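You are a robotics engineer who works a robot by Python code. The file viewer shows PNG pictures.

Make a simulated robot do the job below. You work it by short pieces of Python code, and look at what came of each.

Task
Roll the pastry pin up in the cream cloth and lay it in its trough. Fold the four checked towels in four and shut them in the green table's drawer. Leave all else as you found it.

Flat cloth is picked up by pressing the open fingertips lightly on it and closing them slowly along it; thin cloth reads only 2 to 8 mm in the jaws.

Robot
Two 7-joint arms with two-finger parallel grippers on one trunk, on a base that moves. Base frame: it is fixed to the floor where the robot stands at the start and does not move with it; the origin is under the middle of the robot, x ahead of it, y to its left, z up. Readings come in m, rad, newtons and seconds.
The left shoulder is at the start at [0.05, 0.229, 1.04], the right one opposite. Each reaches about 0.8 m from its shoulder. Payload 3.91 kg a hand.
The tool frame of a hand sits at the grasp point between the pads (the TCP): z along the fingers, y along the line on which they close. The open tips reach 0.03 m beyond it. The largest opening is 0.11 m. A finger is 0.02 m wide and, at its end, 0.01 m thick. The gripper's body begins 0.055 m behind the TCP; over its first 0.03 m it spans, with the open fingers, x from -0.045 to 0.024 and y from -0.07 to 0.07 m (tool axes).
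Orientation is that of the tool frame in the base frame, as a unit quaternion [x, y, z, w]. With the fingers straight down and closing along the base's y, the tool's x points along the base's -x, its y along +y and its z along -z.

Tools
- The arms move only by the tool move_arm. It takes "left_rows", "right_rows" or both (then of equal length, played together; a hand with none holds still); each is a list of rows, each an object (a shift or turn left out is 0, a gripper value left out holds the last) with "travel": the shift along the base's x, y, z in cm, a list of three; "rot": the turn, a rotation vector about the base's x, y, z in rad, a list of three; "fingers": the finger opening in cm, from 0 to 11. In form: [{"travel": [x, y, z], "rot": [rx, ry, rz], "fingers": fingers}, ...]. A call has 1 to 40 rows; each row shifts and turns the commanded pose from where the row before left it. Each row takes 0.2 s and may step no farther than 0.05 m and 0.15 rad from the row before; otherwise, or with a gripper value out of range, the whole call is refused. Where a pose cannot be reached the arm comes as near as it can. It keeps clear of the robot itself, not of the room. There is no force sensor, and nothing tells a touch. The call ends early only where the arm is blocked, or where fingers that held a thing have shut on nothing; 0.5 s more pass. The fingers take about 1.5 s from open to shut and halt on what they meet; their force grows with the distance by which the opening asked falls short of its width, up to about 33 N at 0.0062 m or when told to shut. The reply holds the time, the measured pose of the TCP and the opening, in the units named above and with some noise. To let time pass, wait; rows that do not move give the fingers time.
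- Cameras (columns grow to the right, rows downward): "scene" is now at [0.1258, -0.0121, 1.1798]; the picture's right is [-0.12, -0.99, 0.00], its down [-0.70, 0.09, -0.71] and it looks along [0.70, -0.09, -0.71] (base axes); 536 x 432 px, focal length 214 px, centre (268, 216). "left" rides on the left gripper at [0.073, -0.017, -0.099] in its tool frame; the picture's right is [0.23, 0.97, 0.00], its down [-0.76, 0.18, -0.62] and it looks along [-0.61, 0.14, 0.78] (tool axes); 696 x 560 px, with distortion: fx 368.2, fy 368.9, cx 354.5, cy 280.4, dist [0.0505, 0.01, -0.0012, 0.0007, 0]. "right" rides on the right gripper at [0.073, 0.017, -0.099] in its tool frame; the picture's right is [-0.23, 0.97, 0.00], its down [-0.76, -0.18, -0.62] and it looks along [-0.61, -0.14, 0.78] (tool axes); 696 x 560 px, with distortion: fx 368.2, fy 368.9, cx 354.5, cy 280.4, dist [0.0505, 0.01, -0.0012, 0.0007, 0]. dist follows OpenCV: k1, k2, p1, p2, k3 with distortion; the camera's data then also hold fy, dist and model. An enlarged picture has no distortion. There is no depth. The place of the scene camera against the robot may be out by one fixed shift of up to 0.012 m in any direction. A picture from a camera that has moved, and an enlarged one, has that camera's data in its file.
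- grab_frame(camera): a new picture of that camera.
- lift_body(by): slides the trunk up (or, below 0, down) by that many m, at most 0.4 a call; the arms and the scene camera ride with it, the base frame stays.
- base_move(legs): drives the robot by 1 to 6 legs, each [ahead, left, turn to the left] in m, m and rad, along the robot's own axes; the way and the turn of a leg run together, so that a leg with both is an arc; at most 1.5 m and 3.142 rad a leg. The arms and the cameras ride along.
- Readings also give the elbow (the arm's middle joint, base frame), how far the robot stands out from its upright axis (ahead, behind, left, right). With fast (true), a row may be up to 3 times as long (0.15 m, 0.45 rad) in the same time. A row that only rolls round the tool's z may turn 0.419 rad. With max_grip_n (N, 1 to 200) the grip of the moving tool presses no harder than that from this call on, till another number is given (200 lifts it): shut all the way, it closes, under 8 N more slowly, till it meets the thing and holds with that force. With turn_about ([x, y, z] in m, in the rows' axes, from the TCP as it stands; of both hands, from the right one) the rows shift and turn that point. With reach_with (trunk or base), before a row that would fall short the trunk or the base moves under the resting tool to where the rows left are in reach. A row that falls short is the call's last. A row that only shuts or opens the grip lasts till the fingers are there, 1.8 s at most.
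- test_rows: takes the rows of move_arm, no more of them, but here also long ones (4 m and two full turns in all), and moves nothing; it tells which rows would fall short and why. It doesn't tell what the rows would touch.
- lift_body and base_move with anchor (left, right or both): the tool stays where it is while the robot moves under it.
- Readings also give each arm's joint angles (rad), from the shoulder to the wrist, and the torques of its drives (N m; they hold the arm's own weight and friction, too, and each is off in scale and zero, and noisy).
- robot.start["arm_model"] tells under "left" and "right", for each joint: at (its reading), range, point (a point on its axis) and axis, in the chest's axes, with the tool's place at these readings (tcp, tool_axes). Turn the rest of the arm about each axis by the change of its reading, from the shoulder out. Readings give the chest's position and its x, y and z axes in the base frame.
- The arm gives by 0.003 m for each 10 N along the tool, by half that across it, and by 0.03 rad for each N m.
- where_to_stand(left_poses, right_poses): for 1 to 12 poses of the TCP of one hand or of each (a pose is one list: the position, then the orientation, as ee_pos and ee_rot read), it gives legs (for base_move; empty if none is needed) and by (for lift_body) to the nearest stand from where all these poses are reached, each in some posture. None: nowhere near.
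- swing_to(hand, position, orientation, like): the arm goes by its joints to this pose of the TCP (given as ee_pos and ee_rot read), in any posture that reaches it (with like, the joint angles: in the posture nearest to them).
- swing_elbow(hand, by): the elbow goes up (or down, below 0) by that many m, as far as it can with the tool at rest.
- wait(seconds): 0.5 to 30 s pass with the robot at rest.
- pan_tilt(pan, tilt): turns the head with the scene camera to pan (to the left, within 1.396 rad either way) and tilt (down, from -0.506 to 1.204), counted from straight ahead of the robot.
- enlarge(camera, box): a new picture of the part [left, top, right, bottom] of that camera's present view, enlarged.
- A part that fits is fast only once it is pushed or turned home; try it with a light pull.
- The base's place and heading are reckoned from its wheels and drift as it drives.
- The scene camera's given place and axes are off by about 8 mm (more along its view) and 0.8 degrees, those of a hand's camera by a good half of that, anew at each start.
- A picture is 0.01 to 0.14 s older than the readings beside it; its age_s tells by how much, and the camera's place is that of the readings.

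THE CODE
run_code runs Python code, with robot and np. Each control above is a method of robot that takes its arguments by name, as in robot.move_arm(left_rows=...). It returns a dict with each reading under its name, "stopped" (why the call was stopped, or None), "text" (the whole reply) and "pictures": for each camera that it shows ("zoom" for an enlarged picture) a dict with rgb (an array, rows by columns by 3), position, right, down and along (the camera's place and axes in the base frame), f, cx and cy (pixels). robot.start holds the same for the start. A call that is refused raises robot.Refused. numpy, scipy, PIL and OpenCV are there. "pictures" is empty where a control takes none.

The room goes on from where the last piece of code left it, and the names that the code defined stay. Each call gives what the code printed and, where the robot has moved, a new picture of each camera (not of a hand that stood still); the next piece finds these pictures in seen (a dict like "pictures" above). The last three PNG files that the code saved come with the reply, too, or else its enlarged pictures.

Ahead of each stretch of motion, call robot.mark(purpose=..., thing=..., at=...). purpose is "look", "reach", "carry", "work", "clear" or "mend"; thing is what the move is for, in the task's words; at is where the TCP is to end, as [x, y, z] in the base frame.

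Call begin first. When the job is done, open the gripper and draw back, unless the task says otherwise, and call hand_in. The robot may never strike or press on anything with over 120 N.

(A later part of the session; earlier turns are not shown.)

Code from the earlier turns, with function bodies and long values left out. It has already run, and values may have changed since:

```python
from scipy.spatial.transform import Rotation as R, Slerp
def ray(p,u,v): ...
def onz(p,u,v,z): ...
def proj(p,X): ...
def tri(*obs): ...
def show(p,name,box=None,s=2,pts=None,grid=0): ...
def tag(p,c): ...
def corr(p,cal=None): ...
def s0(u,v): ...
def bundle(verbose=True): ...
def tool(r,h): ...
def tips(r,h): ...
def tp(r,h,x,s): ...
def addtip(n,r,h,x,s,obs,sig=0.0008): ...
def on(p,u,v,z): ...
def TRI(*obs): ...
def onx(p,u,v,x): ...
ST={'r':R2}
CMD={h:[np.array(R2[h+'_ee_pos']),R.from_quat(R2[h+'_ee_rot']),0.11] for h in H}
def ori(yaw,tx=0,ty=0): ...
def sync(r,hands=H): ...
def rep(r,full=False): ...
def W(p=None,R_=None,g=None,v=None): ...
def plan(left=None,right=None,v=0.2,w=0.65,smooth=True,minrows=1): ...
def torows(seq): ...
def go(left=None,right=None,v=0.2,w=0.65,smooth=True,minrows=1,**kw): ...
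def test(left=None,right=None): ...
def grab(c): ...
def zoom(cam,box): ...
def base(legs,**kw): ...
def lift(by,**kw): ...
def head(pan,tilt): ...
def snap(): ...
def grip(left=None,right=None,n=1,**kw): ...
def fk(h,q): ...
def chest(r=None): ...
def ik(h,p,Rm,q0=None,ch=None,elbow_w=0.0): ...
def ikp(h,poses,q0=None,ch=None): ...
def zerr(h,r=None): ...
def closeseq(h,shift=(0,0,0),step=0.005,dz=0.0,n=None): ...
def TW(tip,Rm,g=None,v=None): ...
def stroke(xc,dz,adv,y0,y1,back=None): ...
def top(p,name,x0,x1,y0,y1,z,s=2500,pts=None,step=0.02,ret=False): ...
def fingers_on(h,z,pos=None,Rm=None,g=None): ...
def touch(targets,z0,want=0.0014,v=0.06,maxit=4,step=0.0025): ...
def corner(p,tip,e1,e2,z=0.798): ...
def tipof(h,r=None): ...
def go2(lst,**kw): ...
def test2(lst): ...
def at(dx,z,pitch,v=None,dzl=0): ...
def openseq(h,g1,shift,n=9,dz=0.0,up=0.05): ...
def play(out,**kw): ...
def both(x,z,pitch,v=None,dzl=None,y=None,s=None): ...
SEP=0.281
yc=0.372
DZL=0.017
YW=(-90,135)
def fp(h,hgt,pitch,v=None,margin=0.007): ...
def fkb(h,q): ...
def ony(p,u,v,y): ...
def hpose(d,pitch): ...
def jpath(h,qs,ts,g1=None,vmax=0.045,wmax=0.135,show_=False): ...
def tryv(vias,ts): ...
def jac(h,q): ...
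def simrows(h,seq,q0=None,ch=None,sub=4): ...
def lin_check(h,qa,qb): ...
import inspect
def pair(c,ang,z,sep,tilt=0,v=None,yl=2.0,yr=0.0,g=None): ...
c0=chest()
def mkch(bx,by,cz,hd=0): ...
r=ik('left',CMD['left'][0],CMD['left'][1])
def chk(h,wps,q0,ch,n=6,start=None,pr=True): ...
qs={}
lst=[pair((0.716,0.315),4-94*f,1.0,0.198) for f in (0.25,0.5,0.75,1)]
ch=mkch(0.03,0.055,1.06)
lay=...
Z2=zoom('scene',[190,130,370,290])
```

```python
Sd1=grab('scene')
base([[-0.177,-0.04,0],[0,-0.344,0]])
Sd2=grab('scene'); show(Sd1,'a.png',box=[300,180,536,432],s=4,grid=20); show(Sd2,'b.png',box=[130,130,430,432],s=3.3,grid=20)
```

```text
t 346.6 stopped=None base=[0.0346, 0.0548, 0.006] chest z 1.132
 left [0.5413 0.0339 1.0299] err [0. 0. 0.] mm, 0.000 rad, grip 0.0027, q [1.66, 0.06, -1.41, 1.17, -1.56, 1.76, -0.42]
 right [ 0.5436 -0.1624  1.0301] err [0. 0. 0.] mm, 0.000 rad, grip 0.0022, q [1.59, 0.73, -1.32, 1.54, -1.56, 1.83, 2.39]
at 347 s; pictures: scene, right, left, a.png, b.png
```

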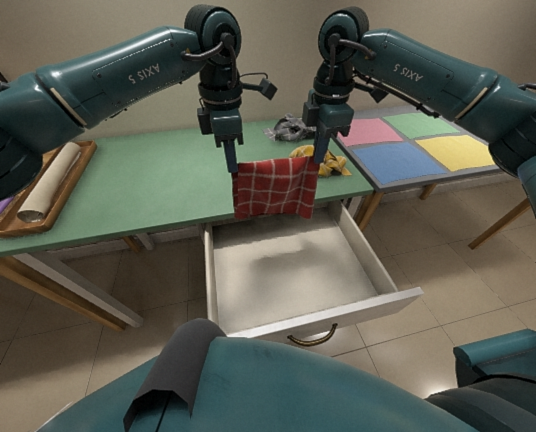

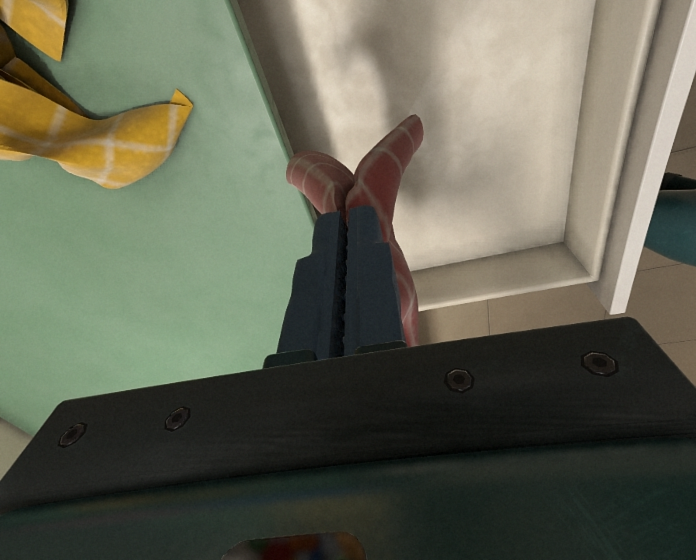

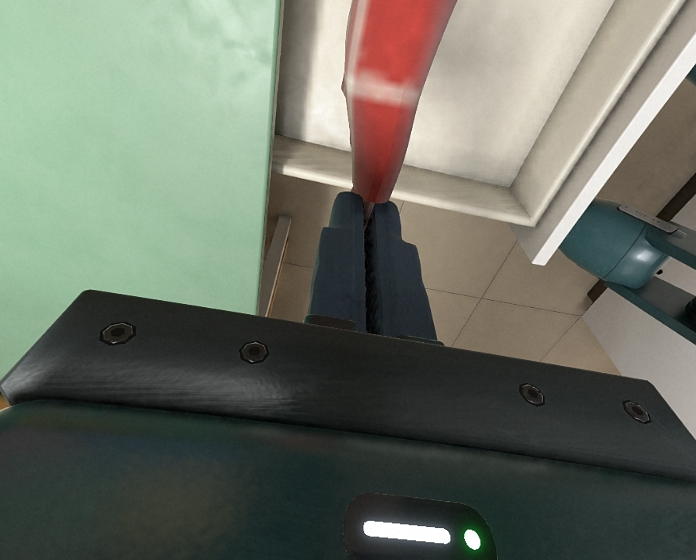

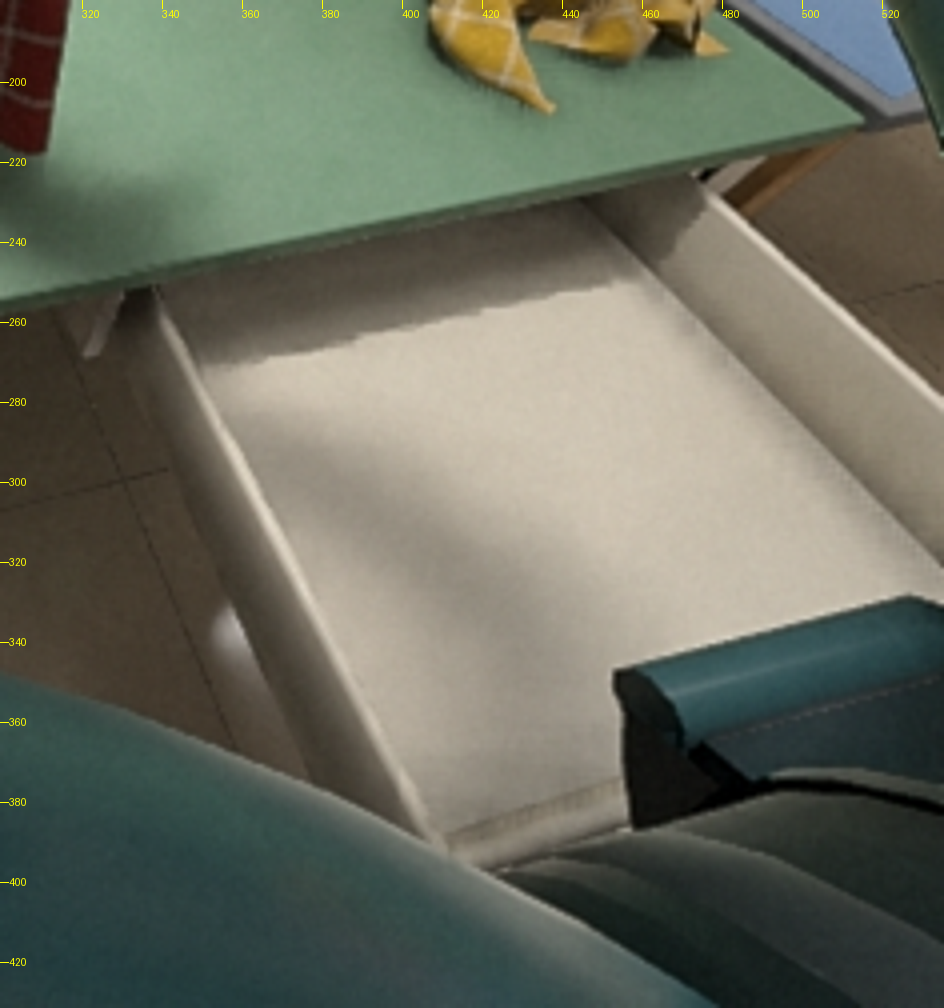

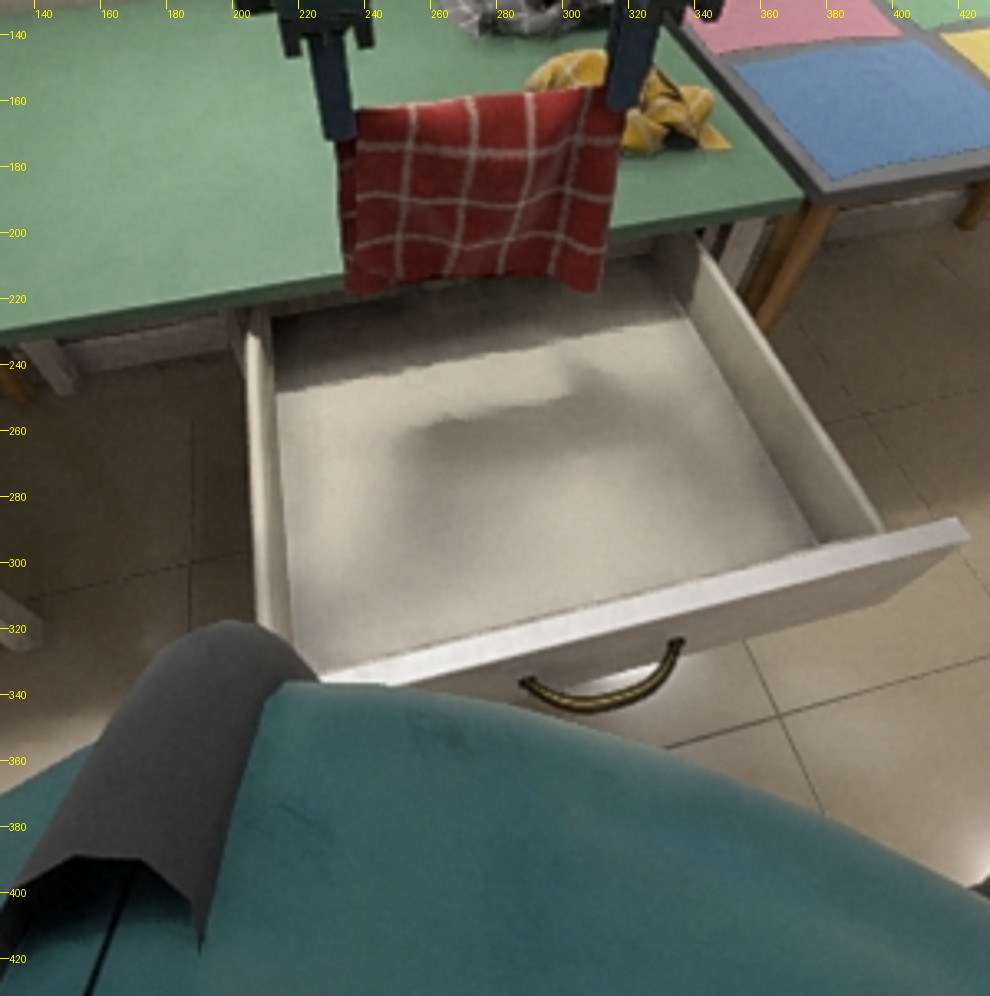

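```python
L=grab('left'); Rr=grab('right')
show(L,'a.png',box=[440,120,620,290],s=5,grid=10); show(Rr,'b.png',box=[510,180,680,330],s=5,grid=10)
print(TRI((L,510,188),(Rr,564,242)))
print(TRI((L,532,263),(Rr,610,314)),TRI((L,545,265),(Rr,625,312)))
print(TRI((L,531,220),(Rr,592,276)))
print('table edge',on(L,274,60,0.797),on(L,258,300,0.797),on(Rr,232,10,0.797),on(Rr,285,150,0.797))
print('yellow tip',on(Rr,178,89,0.80),on(Rr,193,105,0.80))
```

```text
(array([0.2926, 0.1285, 0.648 ]), [0.0066, 0.0066])
(array([0.278 , 0.1722, 0.7617]), [0.0057, 0.0057]) (array([0.2623, 0.1699, 0.7635]), [0.0059, 0.0059])
(array([0.2886, 0.1338, 0.7255]), [0.0058, 0.0058])
table edge [0.61418301 0.02982173 0.797     ] [0.60196214 0.28828122 0.797     ] [ 0.61433715 -0.23981693  0.797     ] [ 0.61127943 -0.13982682  0.797     ]
yellow tip [ 0.67685771 -0.2033219   0.8       ] [ 0.67119377 -0.19049939  0.8       ]
at 347 s; pictures: a.png, b.png
```

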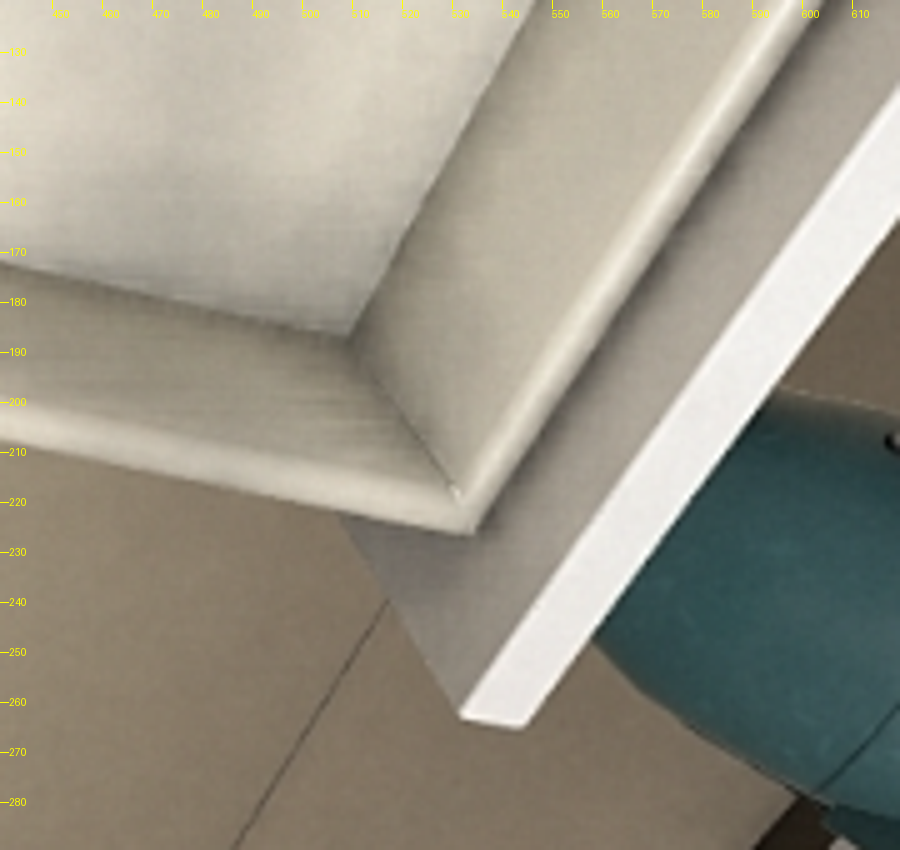

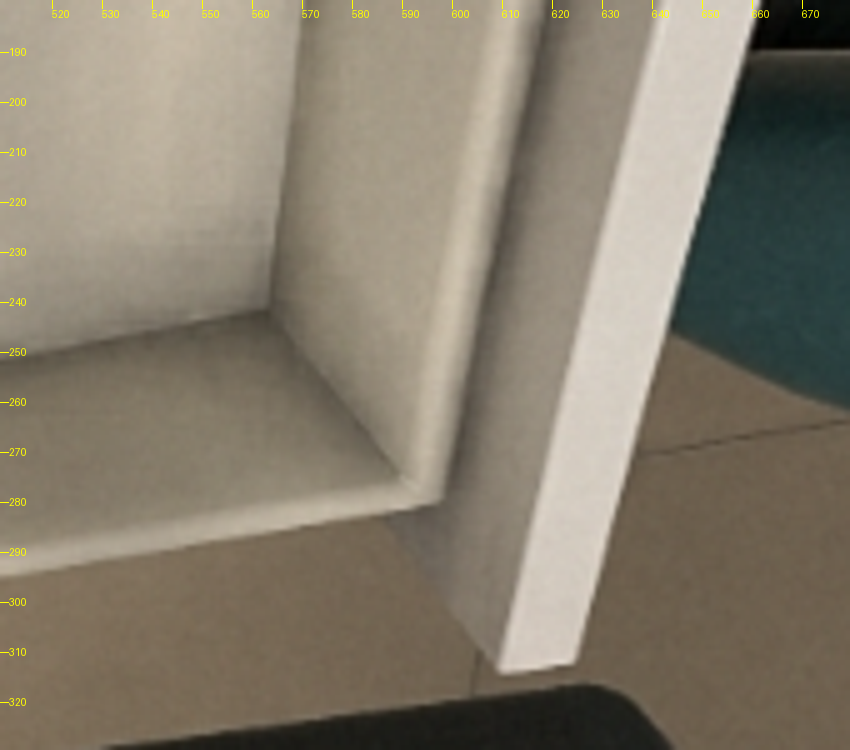

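```python
Ryel=Rr
YD=-0.07
def dp(x,z,t,v=None,sep=0.198,g=None): return pair((x,YD),-88.8,z,sep,tilt=t,v=v,yl=1.0,yr=0.0,g=g)
lay=[dp(0.55,0.90,8),dp(0.583,0.815,14),dp(0.555,0.785,17),dp(0.50,0.735,20),dp(0.455,0.69,22),dp(0.425,0.657,22)]
for cz in (1.132,1.05):
    ch=mkch(0.0346,0.0548,cz,0.006)
    for i,h in enumerate(('left','right')): chk(h,[l[i] for l in lay[1:]],ST['r'][h+'_joint angles'],ch)
test2(lay)
```

```text
left [0.574 0.029 0.844] [ 1.39  0.08 -1.64  1.22 -1.95  1.34 -0.34] [np.float64(0.0), np.float64(0.0), array([0.388, 0.292, 1.073])]
  left [0.544 0.029 0.814] [ 1.34  0.12 -1.7   1.37 -2.06  1.3  -0.19] [np.float64(0.0), np.float64(0.0), array([0.384, 0.304, 1.058])]
  left [0.488 0.029 0.763] [ 1.24  0.15 -1.8   1.54 -2.26  1.28  0.04] [np.float64(0.0), np.float64(0.0), array([0.375, 0.313, 1.029])]
  left [0.442 0.029 0.718] [ 1.15  0.14 -1.89  1.61 -2.43  1.28  0.2 ] [np.float64(0.0), np.float64(0.0), array([0.363, 0.311, 0.999])]
  left [0.412 0.029 0.685] [ 1.07  0.13 -1.94  1.61 -2.52  1.27  0.27] [np.float64(0.0), np.float64(0.0), array([0.352, 0.306, 0.977])]
  right [ 0.578 -0.169  0.844] [ 1.27  0.77 -1.47  1.58 -1.97  1.3   2.4 ] [np.float64(0.0), np.float64(0.0), array([ 0.314, -0.373,  1.064])]
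  right [ 0.548 -0.169  0.814] [ 1.2   0.83 -1.5   1.72 -2.1   1.22  2.52] [np.float64(0.0), np.float64(0.0), array([ 0.295, -0.389,  1.052])]
  right [ 0.492 -0.169  0.763] [ 1.06  0.92 -1.57  1.89 -2.34  1.13  2.71] [np.float64(0.0), np.float64(0.0), array([ 0.266, -0.406,  1.032])]
  right [ 0.446 -0.169  0.718] [ 0.92  0.95 -1.62  1.96 -2.57  1.07  2.86] [np.float64(0.0), np.float64(0.0), array([ 0.244, -0.413,  1.012])]
  right [ 0.416 -0.169  0.685] [ 0.83  0.94 -1.66  1.95 -2.7   1.04  2.94] [np.float64(0.0), np.float64(0.0), array([ 0.233, -0.412,  0.997])]
  left [0.574 0.029 0.844] [ 1.51  0.1  -1.56  1.28 -1.85  1.47 -0.35] [np.float64(0.0), np.float64(0.0), array([0.393, 0.298, 1.032])]
  left [0.544 0.029 0.814] [ 1.47  0.15 -1.61  1.46 -1.95  1.43 -0.2 ] [np.float64(0.0), np.float64(0.0), array([0.391, 0.313, 1.017])]
  left [0.488 0.029 0.763] [ 1.38  0.18 -1.71  1.67 -2.13  1.41  0.03] [np.float64(0.0), np.float64(0.0), array([0.386, 0.323, 0.99 ])]
  left [0.442 0.029 0.718] [ 1.3   0.18 -1.8   1.78 -2.29  1.41  0.2 ] [np.float64(0.0), np.float64(0.0), array([0.379, 0.322, 0.962])]
  left [0.412 0.029 0.685] [ 1.23  0.16 -1.87  1.81 -2.38  1.41  0.29] [np.float64(0.0), np.float64(0.0), array([0.372, 0.317, 0.94 ])]
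  right [ 0.578 -0.169  0.844] [ 1.4   0.79 -1.4   1.64 -1.87  1.46  2.39] [np.float64(0.0), np.float64(0.0), array([ 0.317, -0.379,  1.015])]
  right [ 0.548 -0.169  0.814] [ 1.33  0.87 -1.43  1.8  -1.97  1.38  2.5 ] [np.float64(0.0), np.float64(0.0), array([ 0.297, -0.397,  1.002])]
  right [ 0.492 -0.169  0.763] [ 1.21  0.98 -1.5   2.02 -2.17  1.29  2.67] [np.float64(0.0), np.float64(0.0), array([ 0.265, -0.419,  0.983])]
  right [ 0.446 -0.169  0.718] [ 1.08  1.03 -1.57  2.14 -2.4   1.22  2.82] [np.float64(0.0), np.float64(0.0), array([ 0.242, -0.429,  0.967])]
  right [ 0.416 -0.169  0.685] [ 0.98  1.05 -1.62  2.17 -2.53  1.18  2.9 ] [np.float64(0.0), np.float64(0.0), array([ 0.231, -0.431,  0.954])]
every row is in reach
at 347 s; pictures: scene
```

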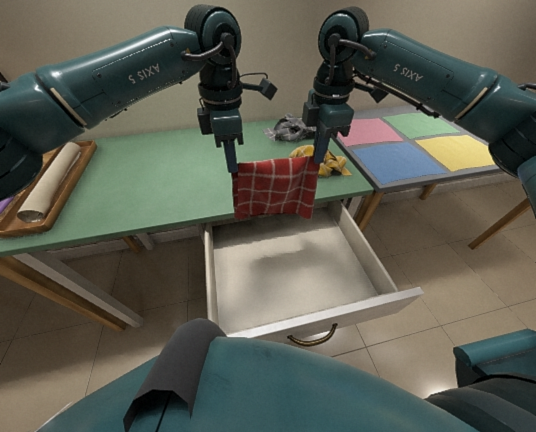

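```python
robot.mark(purpose='carry',thing='red checked towel into the drawer',at=[0.414,-0.07,0.685])
go2([dp(0.55,0.90,8,v=0.15),dp(0.583,0.815,14,v=0.12),dp(0.553,0.783,17,v=0.1),dp(0.52,0.755,19,v=0.1)])
Z2=zoom('scene',[200,180,380,330]); show(Z2,'z2.png',s=1.6)
```

```text
t 350.2 stopped=None base=[0.0346, 0.0546, 0.006] chest z 1.132
 left [0.5084 0.029  0.7833] err [ 0.2  0.  -0.1] mm, 0.004 rad, grip 0.0027, q [1.29, 0.14, -1.77, 1.48, -2.17, 1.27, -0.04]
 right [ 0.5122 -0.169   0.7831] err [-0.1 -0.  -0.3] mm, 0.002 rad, grip 0.0022, q [1.1, 0.9, -1.53, 1.84, -2.24, 1.17, 2.62]
 ! left joints allow a turn about the tool's z of: [3.142, -3.491] | right joints allow a turn about the tool's z of: [1.047, -5.934]
at 350 s; pictures: scene, right, left, z2.png
```

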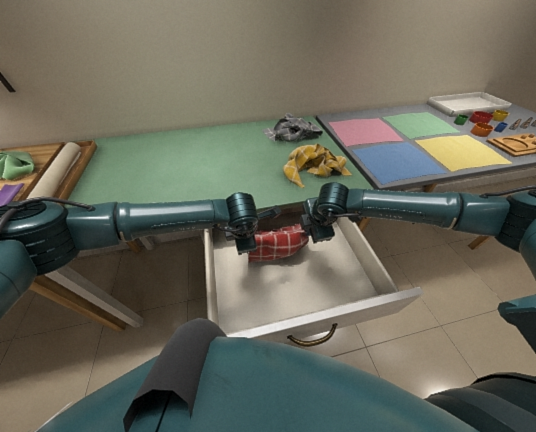

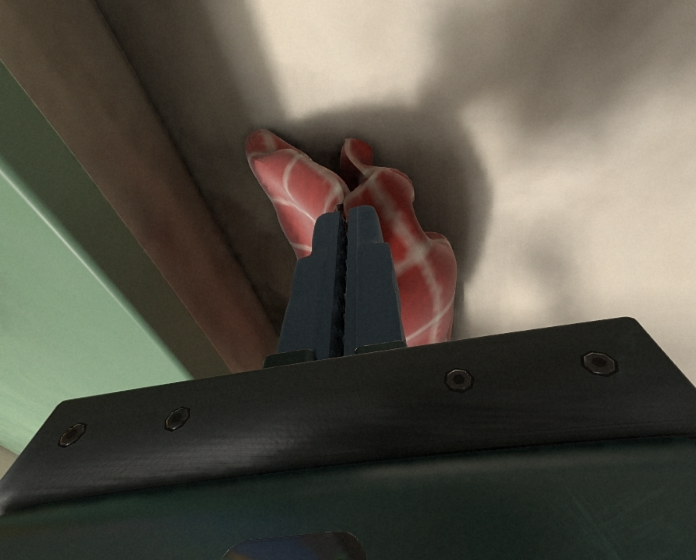

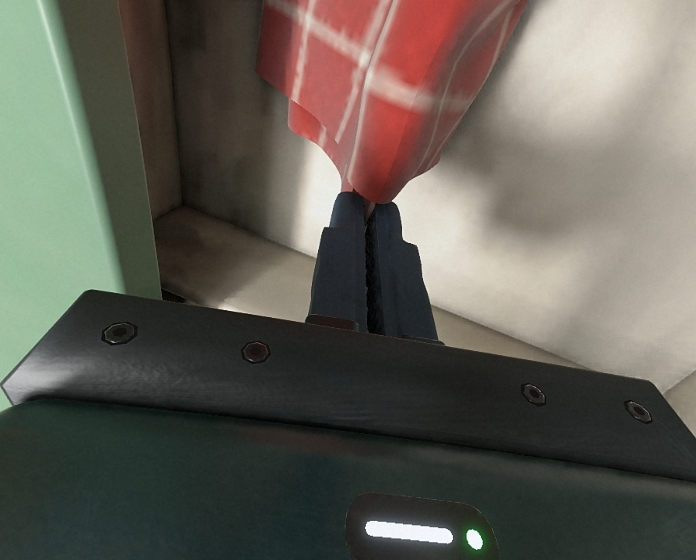

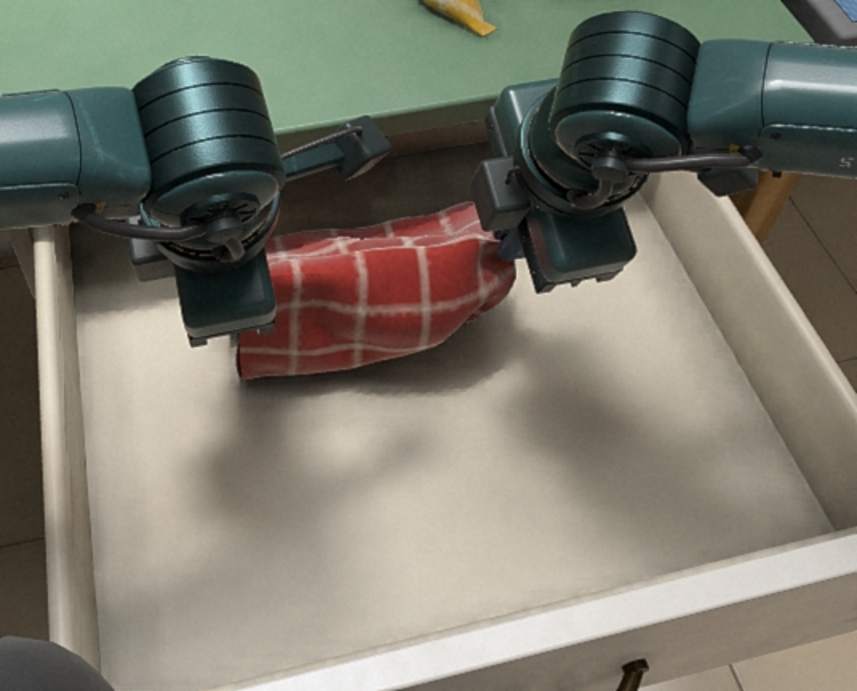

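```python
L=grab('left'); Rr=grab('right')
print(on(Rr,252,130,0.648),on(Rr,350,139,0.648))
print(on(L,257,72,0.648),on(L,289,125,0.648))
print('back corner',on(L,184,205,0.645))
Za=zoom('right',[220,90,480,350]); show(Za,'a.png',s=1.3)
Zb=zoom('left',[230,0,530,240]); show(Zb,'b.png',s=1.3)
```

```text
[ 0.62952356 -0.18279849  0.648     ] [ 0.55921815 -0.17062055  0.648     ]
[0.63173986 0.01937058 0.648     ] [0.60529011 0.04298683 0.648     ]
back corner [0.69221805 0.14289071 0.645     ]
at 350 s; pictures: a.png, b.png
```

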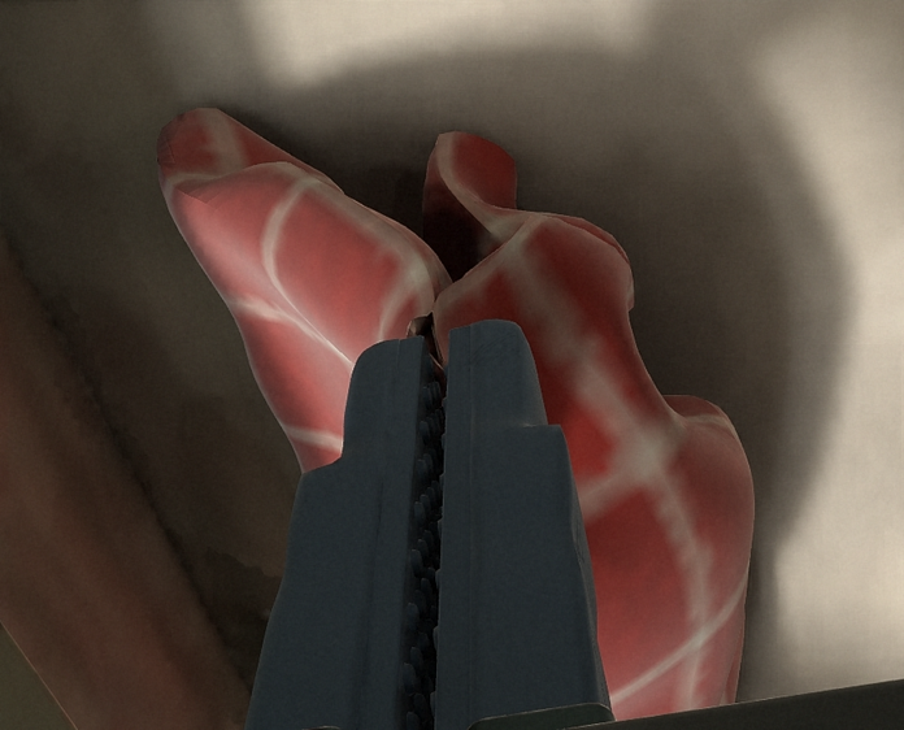

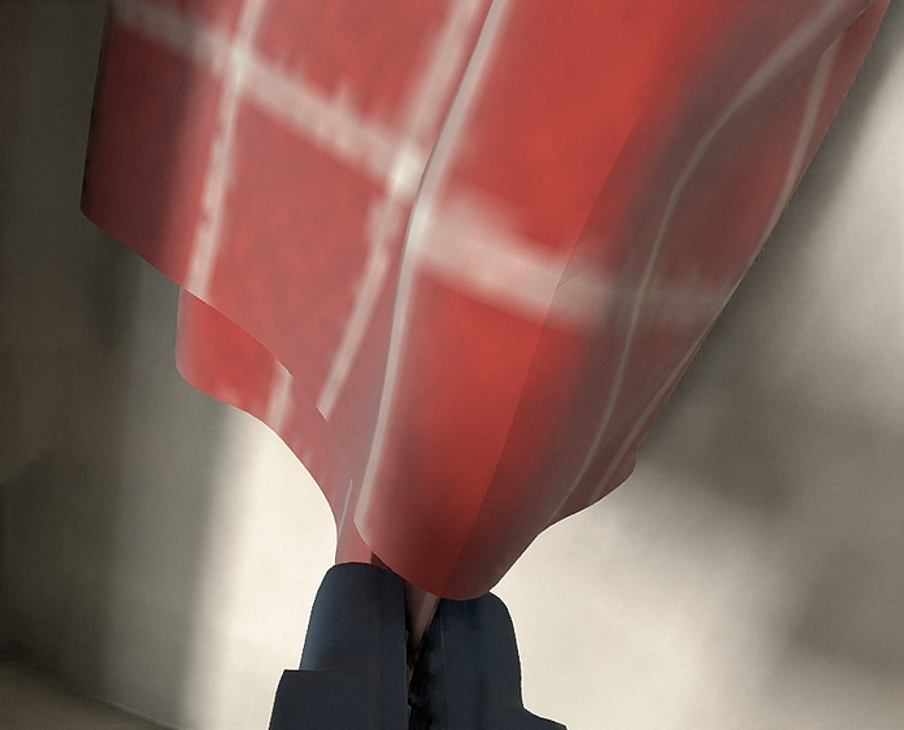

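```python
go2([dp(0.46,0.728,20,v=0.1),dp(0.425,0.69,21,v=0.08),dp(0.412,0.664,21,v=0.06)])
Za=zoom('right',[130,20,490,340]); show(Za,'a.png',s=1.3)
Zb=zoom('left',[130,0,530,280]); show(Zb,'b.png',s=1.3)
Z2=zoom('scene',[200,200,380,350]); show(Z2,'z2.png',s=1.6)
```

```text
t 353.1 stopped=None base=[0.0346, 0.0546, 0.006] chest z 1.133
 left [0.3991 0.0291 0.6922] err [-0.1  0.1  0.2] mm, 0.007 rad, grip 0.0027, q [1.09, 0.12, -1.95, 1.64, -2.48, 1.29, 0.3]
 right [ 0.4034 -0.1681  0.6936] err [0.1 0.9 1.6] mm, 0.007 rad, grip 0.0022, q [0.72, 0.98, -1.52, 2.01, -2.7, 1.08, 2.88]
 ! left joints allow a turn about the tool's z of: [3.84, -3.142] | right joints allow a turn about the tool's z of: [0.698, -6.283]
at 353 s; pictures: scene, right, left, a.png, b.png, z2.png
```

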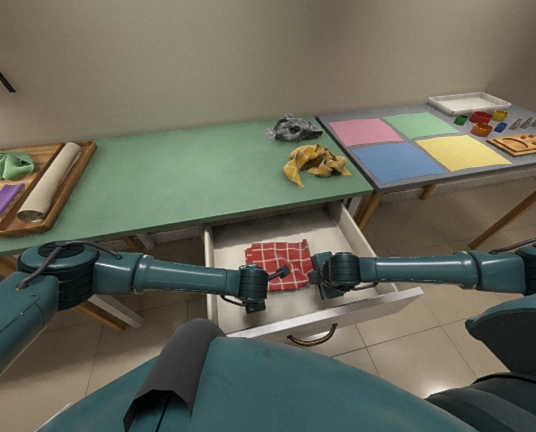

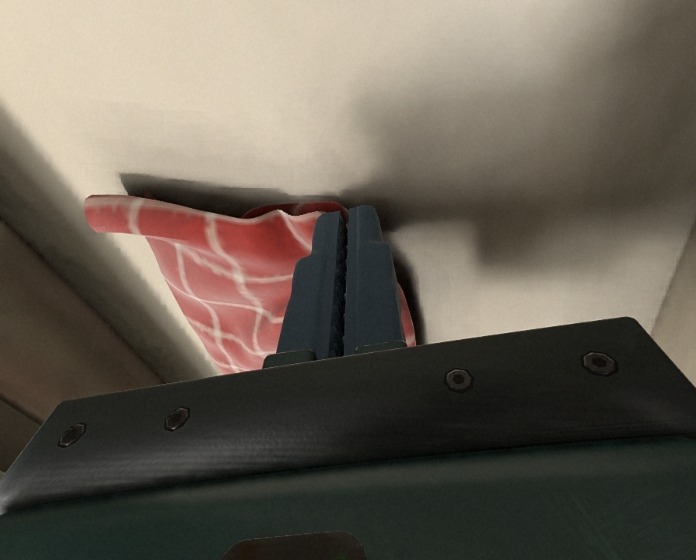

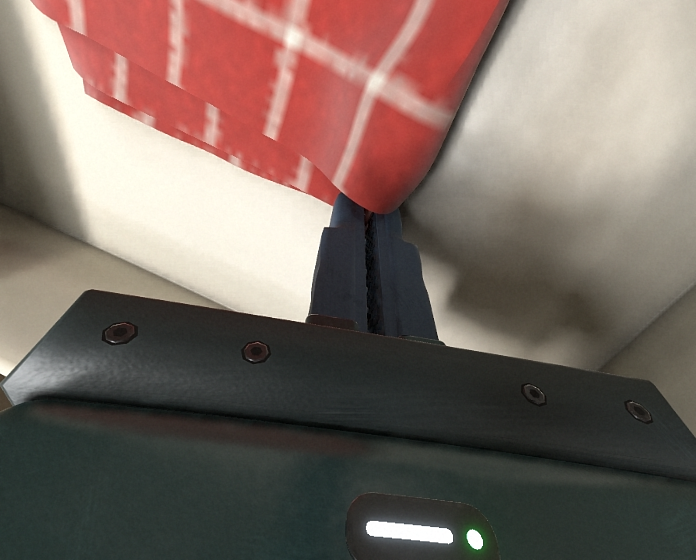

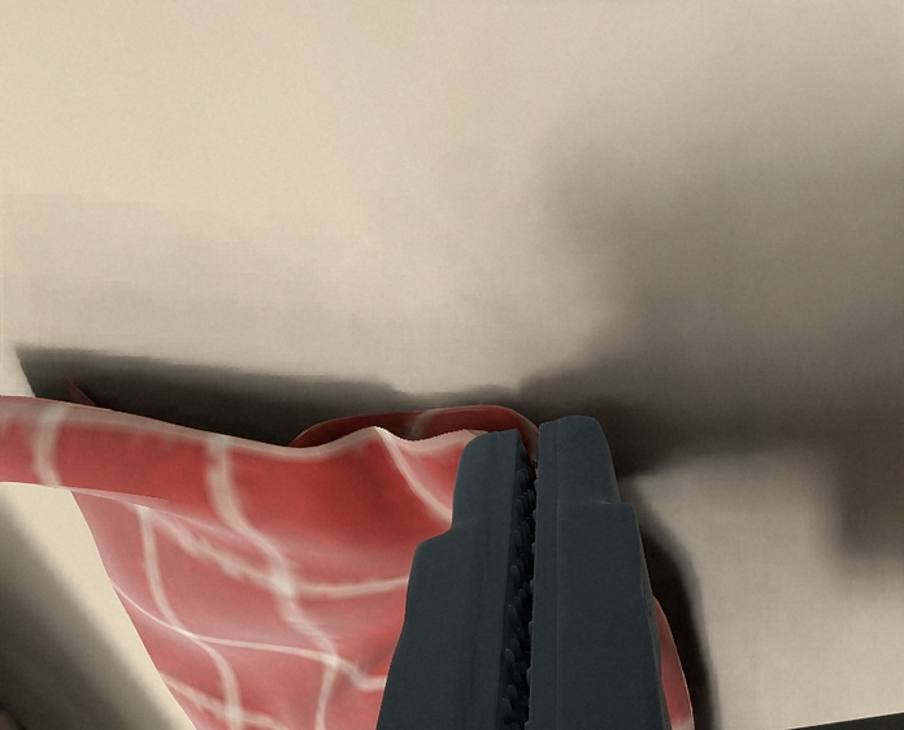

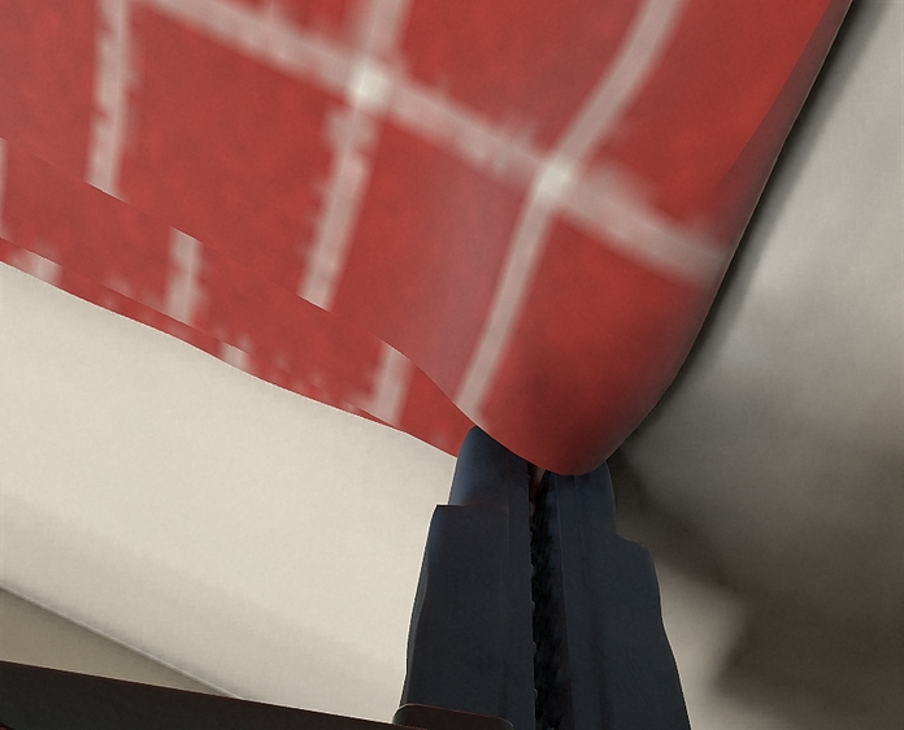

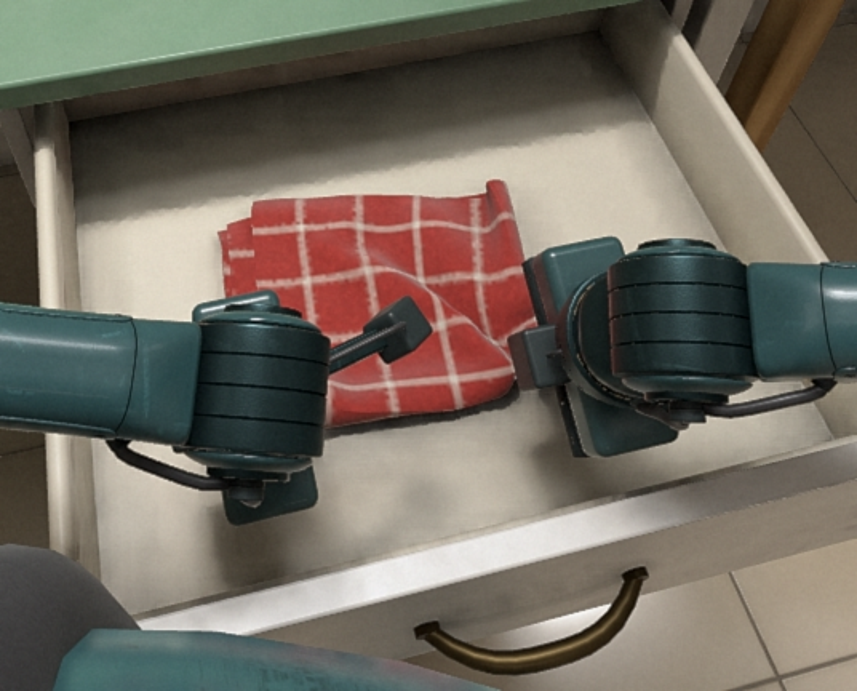

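```python
robot.mark(purpose='clear',thing='red checked towel',at=[0.42,-0.07,0.78])
go2([dp(0.410,0.666,21,g=0.028,v=0.05)],minrows=4)
go2([dp(0.405,0.70,20,g=0.03,v=0.06),dp(0.43,0.76,14,g=0.035,v=0.12)])
Za=zoom('right',[130,20,490,340]); show(Za,'a.png',s=1.3)
Zb=zoom('left',[130,0,530,280]); show(Zb,'b.png',s=1.3)
Z2=zoom('scene',[200,200,380,350]); show(Z2,'z2.png',s=1.6)
```

```text
t 361.8 stopped=None base=[0.0346, 0.0546, 0.006] chest z 1.133
 left [0.3973 0.0293 0.6941] err [0.1 0.3 0.1] mm, 0.004 rad, grip 0.0265, q [1.09, 0.12, -1.96, 1.66, -2.5, 1.3, 0.32]
 right [ 0.4005 -0.169   0.6936] err [-0.8 -0.  -0.4] mm, 0.004 rad, grip 0.0265, q [0.72, 0.98, -1.52, 2.02, -2.7, 1.09, 2.88]
 ! left joints allow a turn about the tool's z of: [3.84, -3.142] | right joints allow a turn about the tool's z of: [0.698, -6.283]
t 364.4 stopped=None base=[0.0346, 0.0546, 0.006] chest z 1.133
 left [0.4205 0.0289 0.7889] err [-0.2 -0.1 -0.2] mm, 0.003 rad, grip 0.0335, q [1.26, 0.17, -1.77, 1.76, -2.17, 1.41, 0.15]
 right [ 0.4241 -0.1687  0.7888] err [-0.7  0.3 -0.3] mm, 0.005 rad, grip 0.0354, q [0.94, 1.03, -1.41, 2.12, -2.28, 1.3, 2.7]
 ! left joints allow a turn about the tool's z of: [3.316, -3.316] | right joints allow a turn about the tool's z of: [0.349, -6.109]
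at 364 s; pictures: scene, right, left, a.png, b.png, z2.png
```

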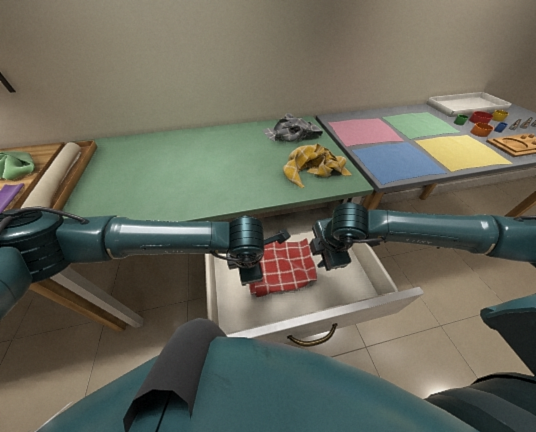

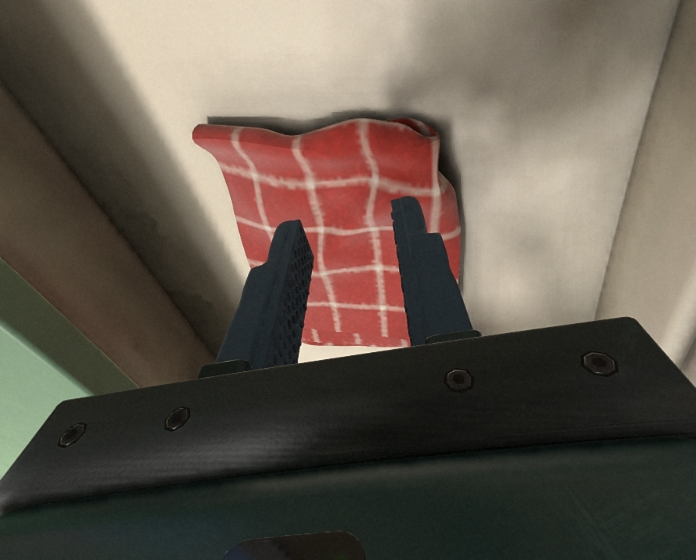

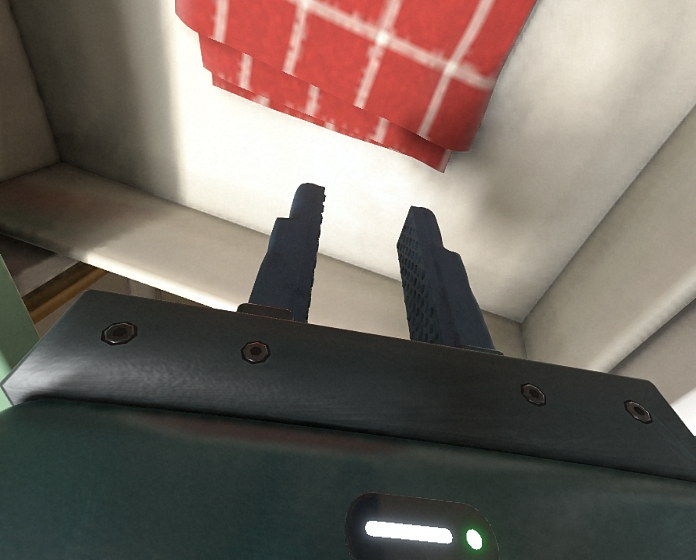

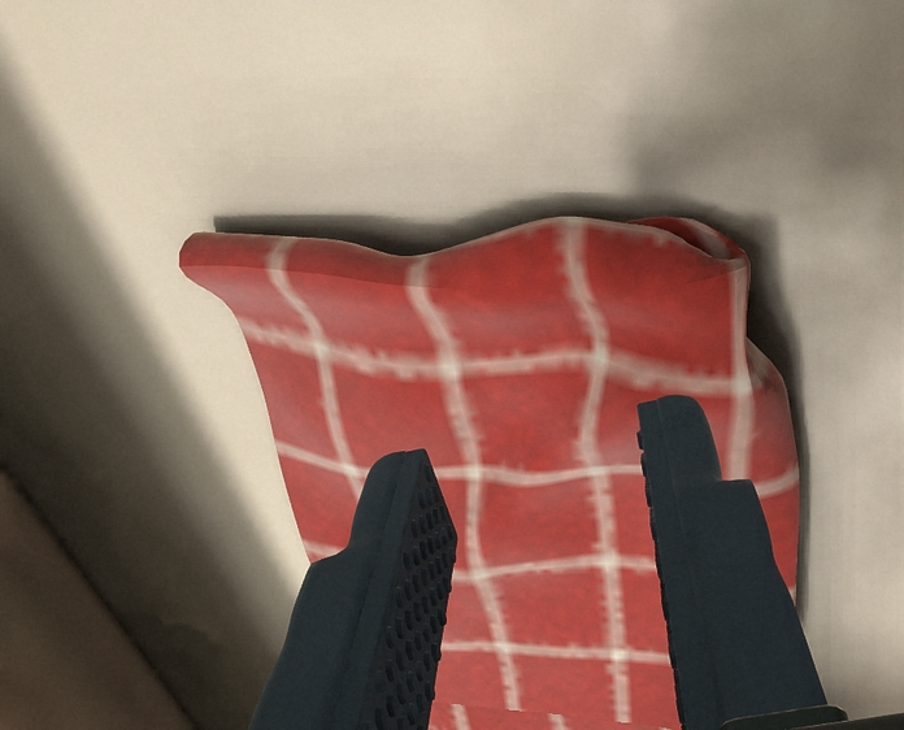

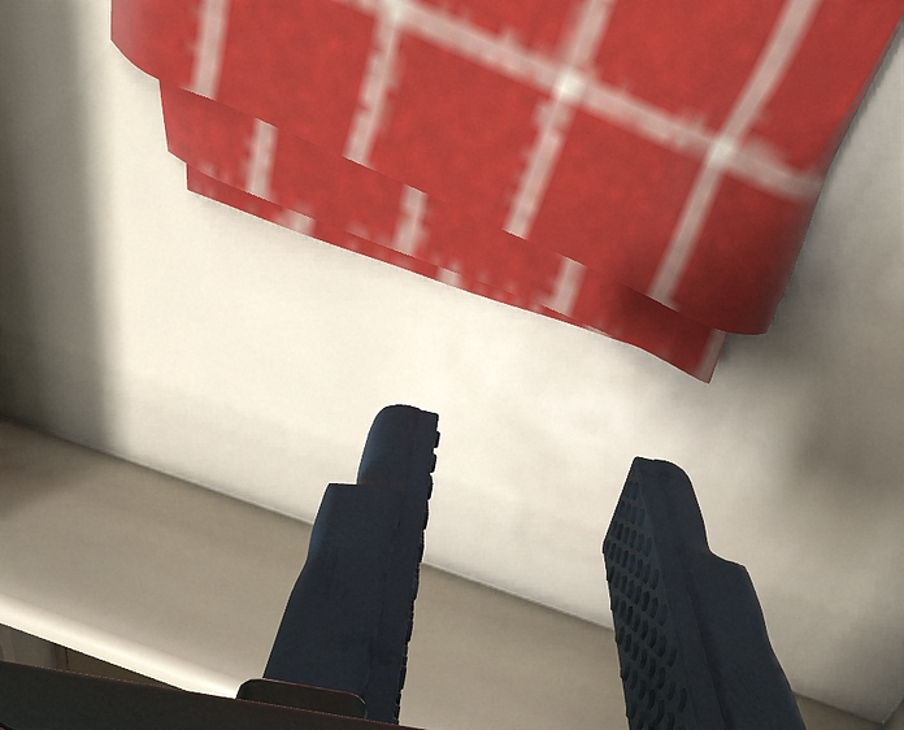

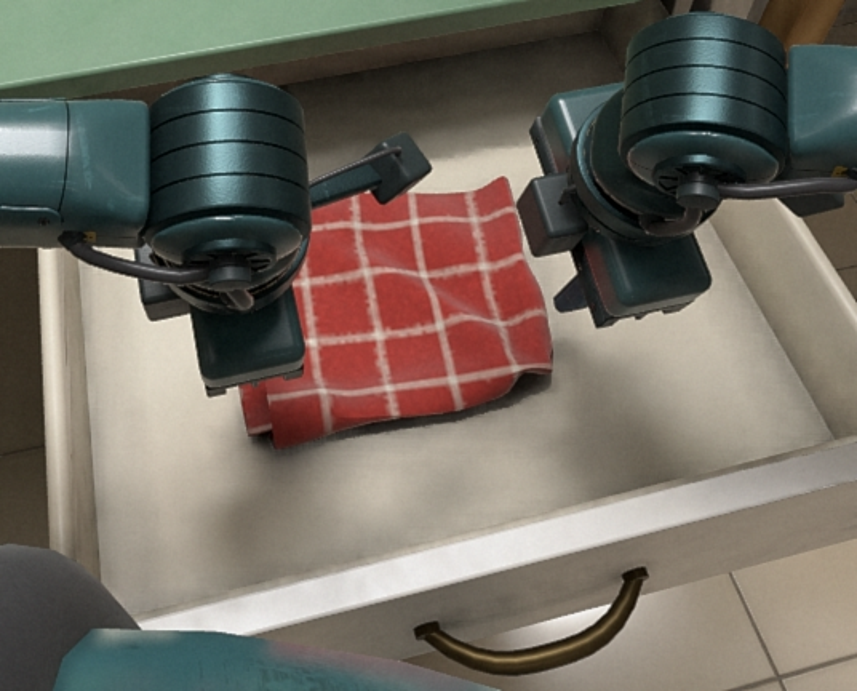

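```python
Zs=zoom('scene',[270,125,370,205]); show(Zs,'a.png',s=1.8,grid=50)
top(Ryel,'b.png',0.64,0.90,-0.32,-0.08,0.80,s=3500)
Zg=zoom('scene',[250,95,340,165]); show(Zg,'c.png',s=1.8,grid=50)
```

```text
at 364 s; pictures: a.png, b.png, c.png
```

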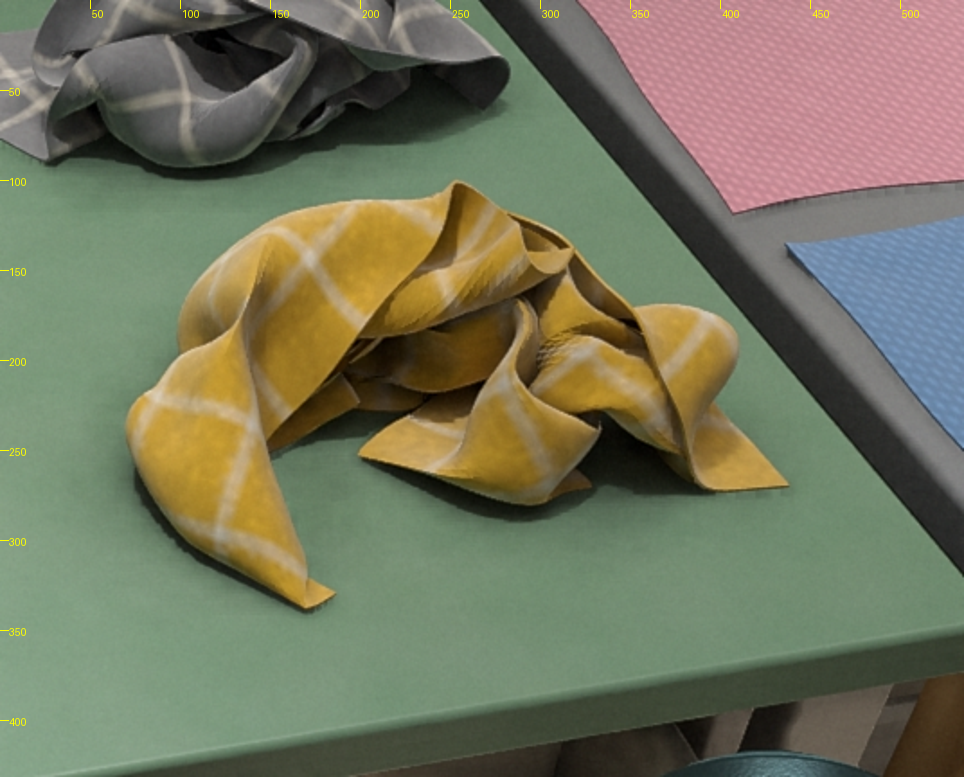

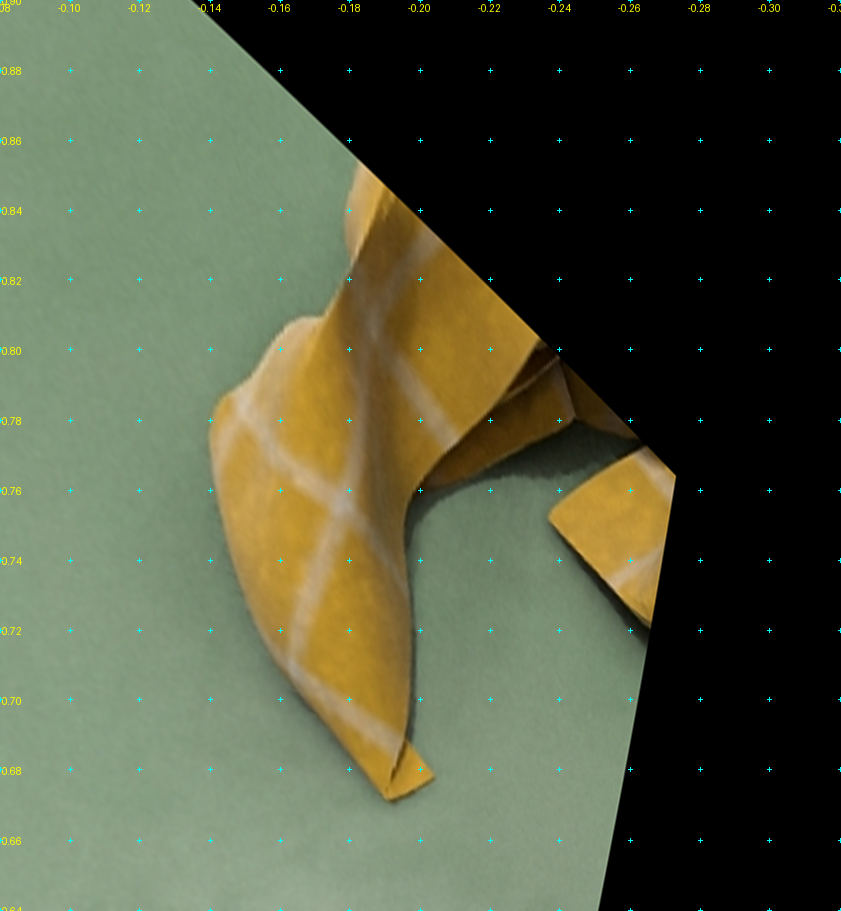

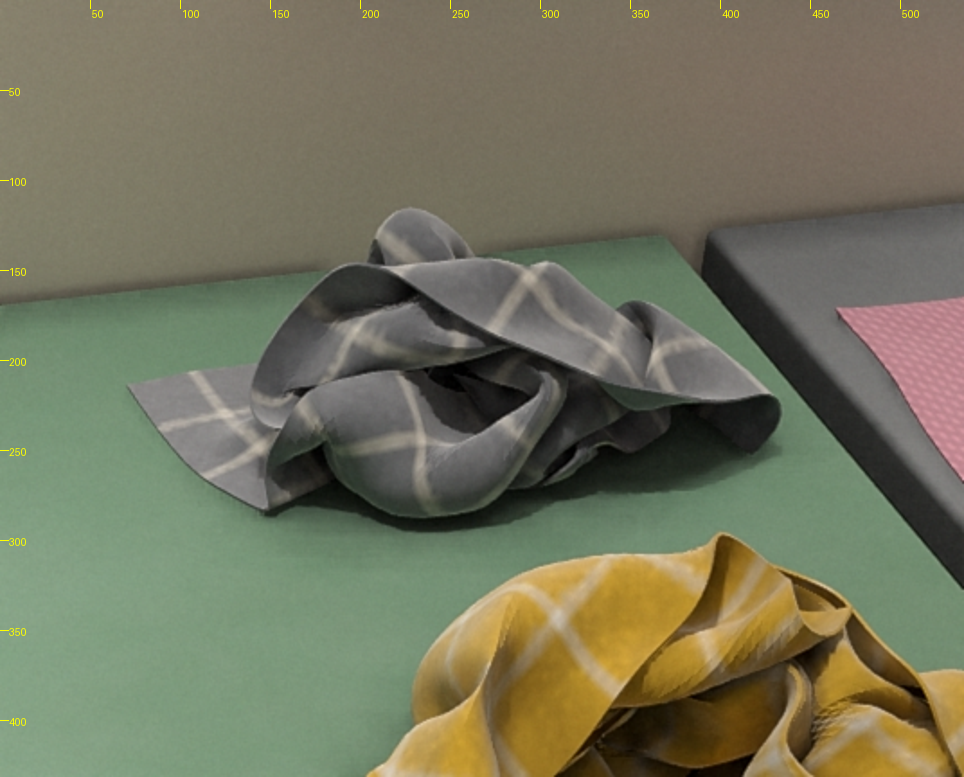

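```python
print(YW,SEP,DZL,yc)
RA=ori(18,15)
rw=[TW([0.47,-0.17,0.87],ori(-70,14),0.045),TW([0.60,-0.18,0.91],ori(-15,15),0.05),TW([0.70,-0.185,0.86],RA,0.05)]
RL0=ori(-90,0,-84)
lw=[TW([0.45,0.04,0.87],ori(-89,10,-10),0.04),TW([0.49,0.10,0.98],ori(-90,4,-50),0.04),TW([0.52,0.14,1.0],RL0,0.04)]
test(left=lw,right=rw+[TW([0.70,-0.185,0.803],RA)])
chk('left',lw,ST['r']['left_joint angles'],chest()); chk('right',rw+[TW([0.70,-0.185,0.803],RA)],ST['r']['right_joint angles'],chest())
```

```text
(-90, 135) 0.281 0.017 0.372
every row is in reach
  left [0.445 0.045 0.899] [ 1.39  0.35 -1.54  1.88 -1.91  1.41 -0.02] [np.float64(0.0), np.float64(0.0), array([0.377, 0.377, 1.08 ])]
  left [0.488 0.123 0.999] [ 1.18  0.81 -1.12  1.87 -1.33  1.05 -0.67] [np.float64(0.0), np.float64(0.0), array([0.297, 0.5  , 1.055])]
  left [0.52  0.17  1.003] [ 0.79  0.78 -0.77  1.59 -0.75  1.07 -1.31] [np.float64(0.0), np.float64(0.0), array([0.256, 0.496, 0.98 ])]
  right [ 0.463 -0.17   0.899] [ 1.19  1.02 -1.3   2.11 -1.98  1.51  2.29] [np.float64(0.0), np.float64(0.0), array([ 0.255, -0.423,  1.071])]
  right [ 0.592 -0.18   0.939] [ 1.39  0.79 -1.34  1.58 -1.88  1.48  1.04] [np.float64(0.0), np.float64(0.0), array([ 0.316, -0.375,  1.095])]
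  right [ 0.692 -0.185  0.889] [ 1.39  0.49 -1.4   0.95 -1.87  1.31  0.15] [np.float64(0.0), np.float64(0.0), array([ 0.365, -0.298,  1.085])]
  right [ 0.692 -0.185  0.832] [ 1.3   0.45 -1.42  0.87 -1.89  1.2   0.13] [np.float64(0.0), np.float64(0.0), array([ 0.364, -0.287,  1.059])]
at 364 s; pictures: scene
```

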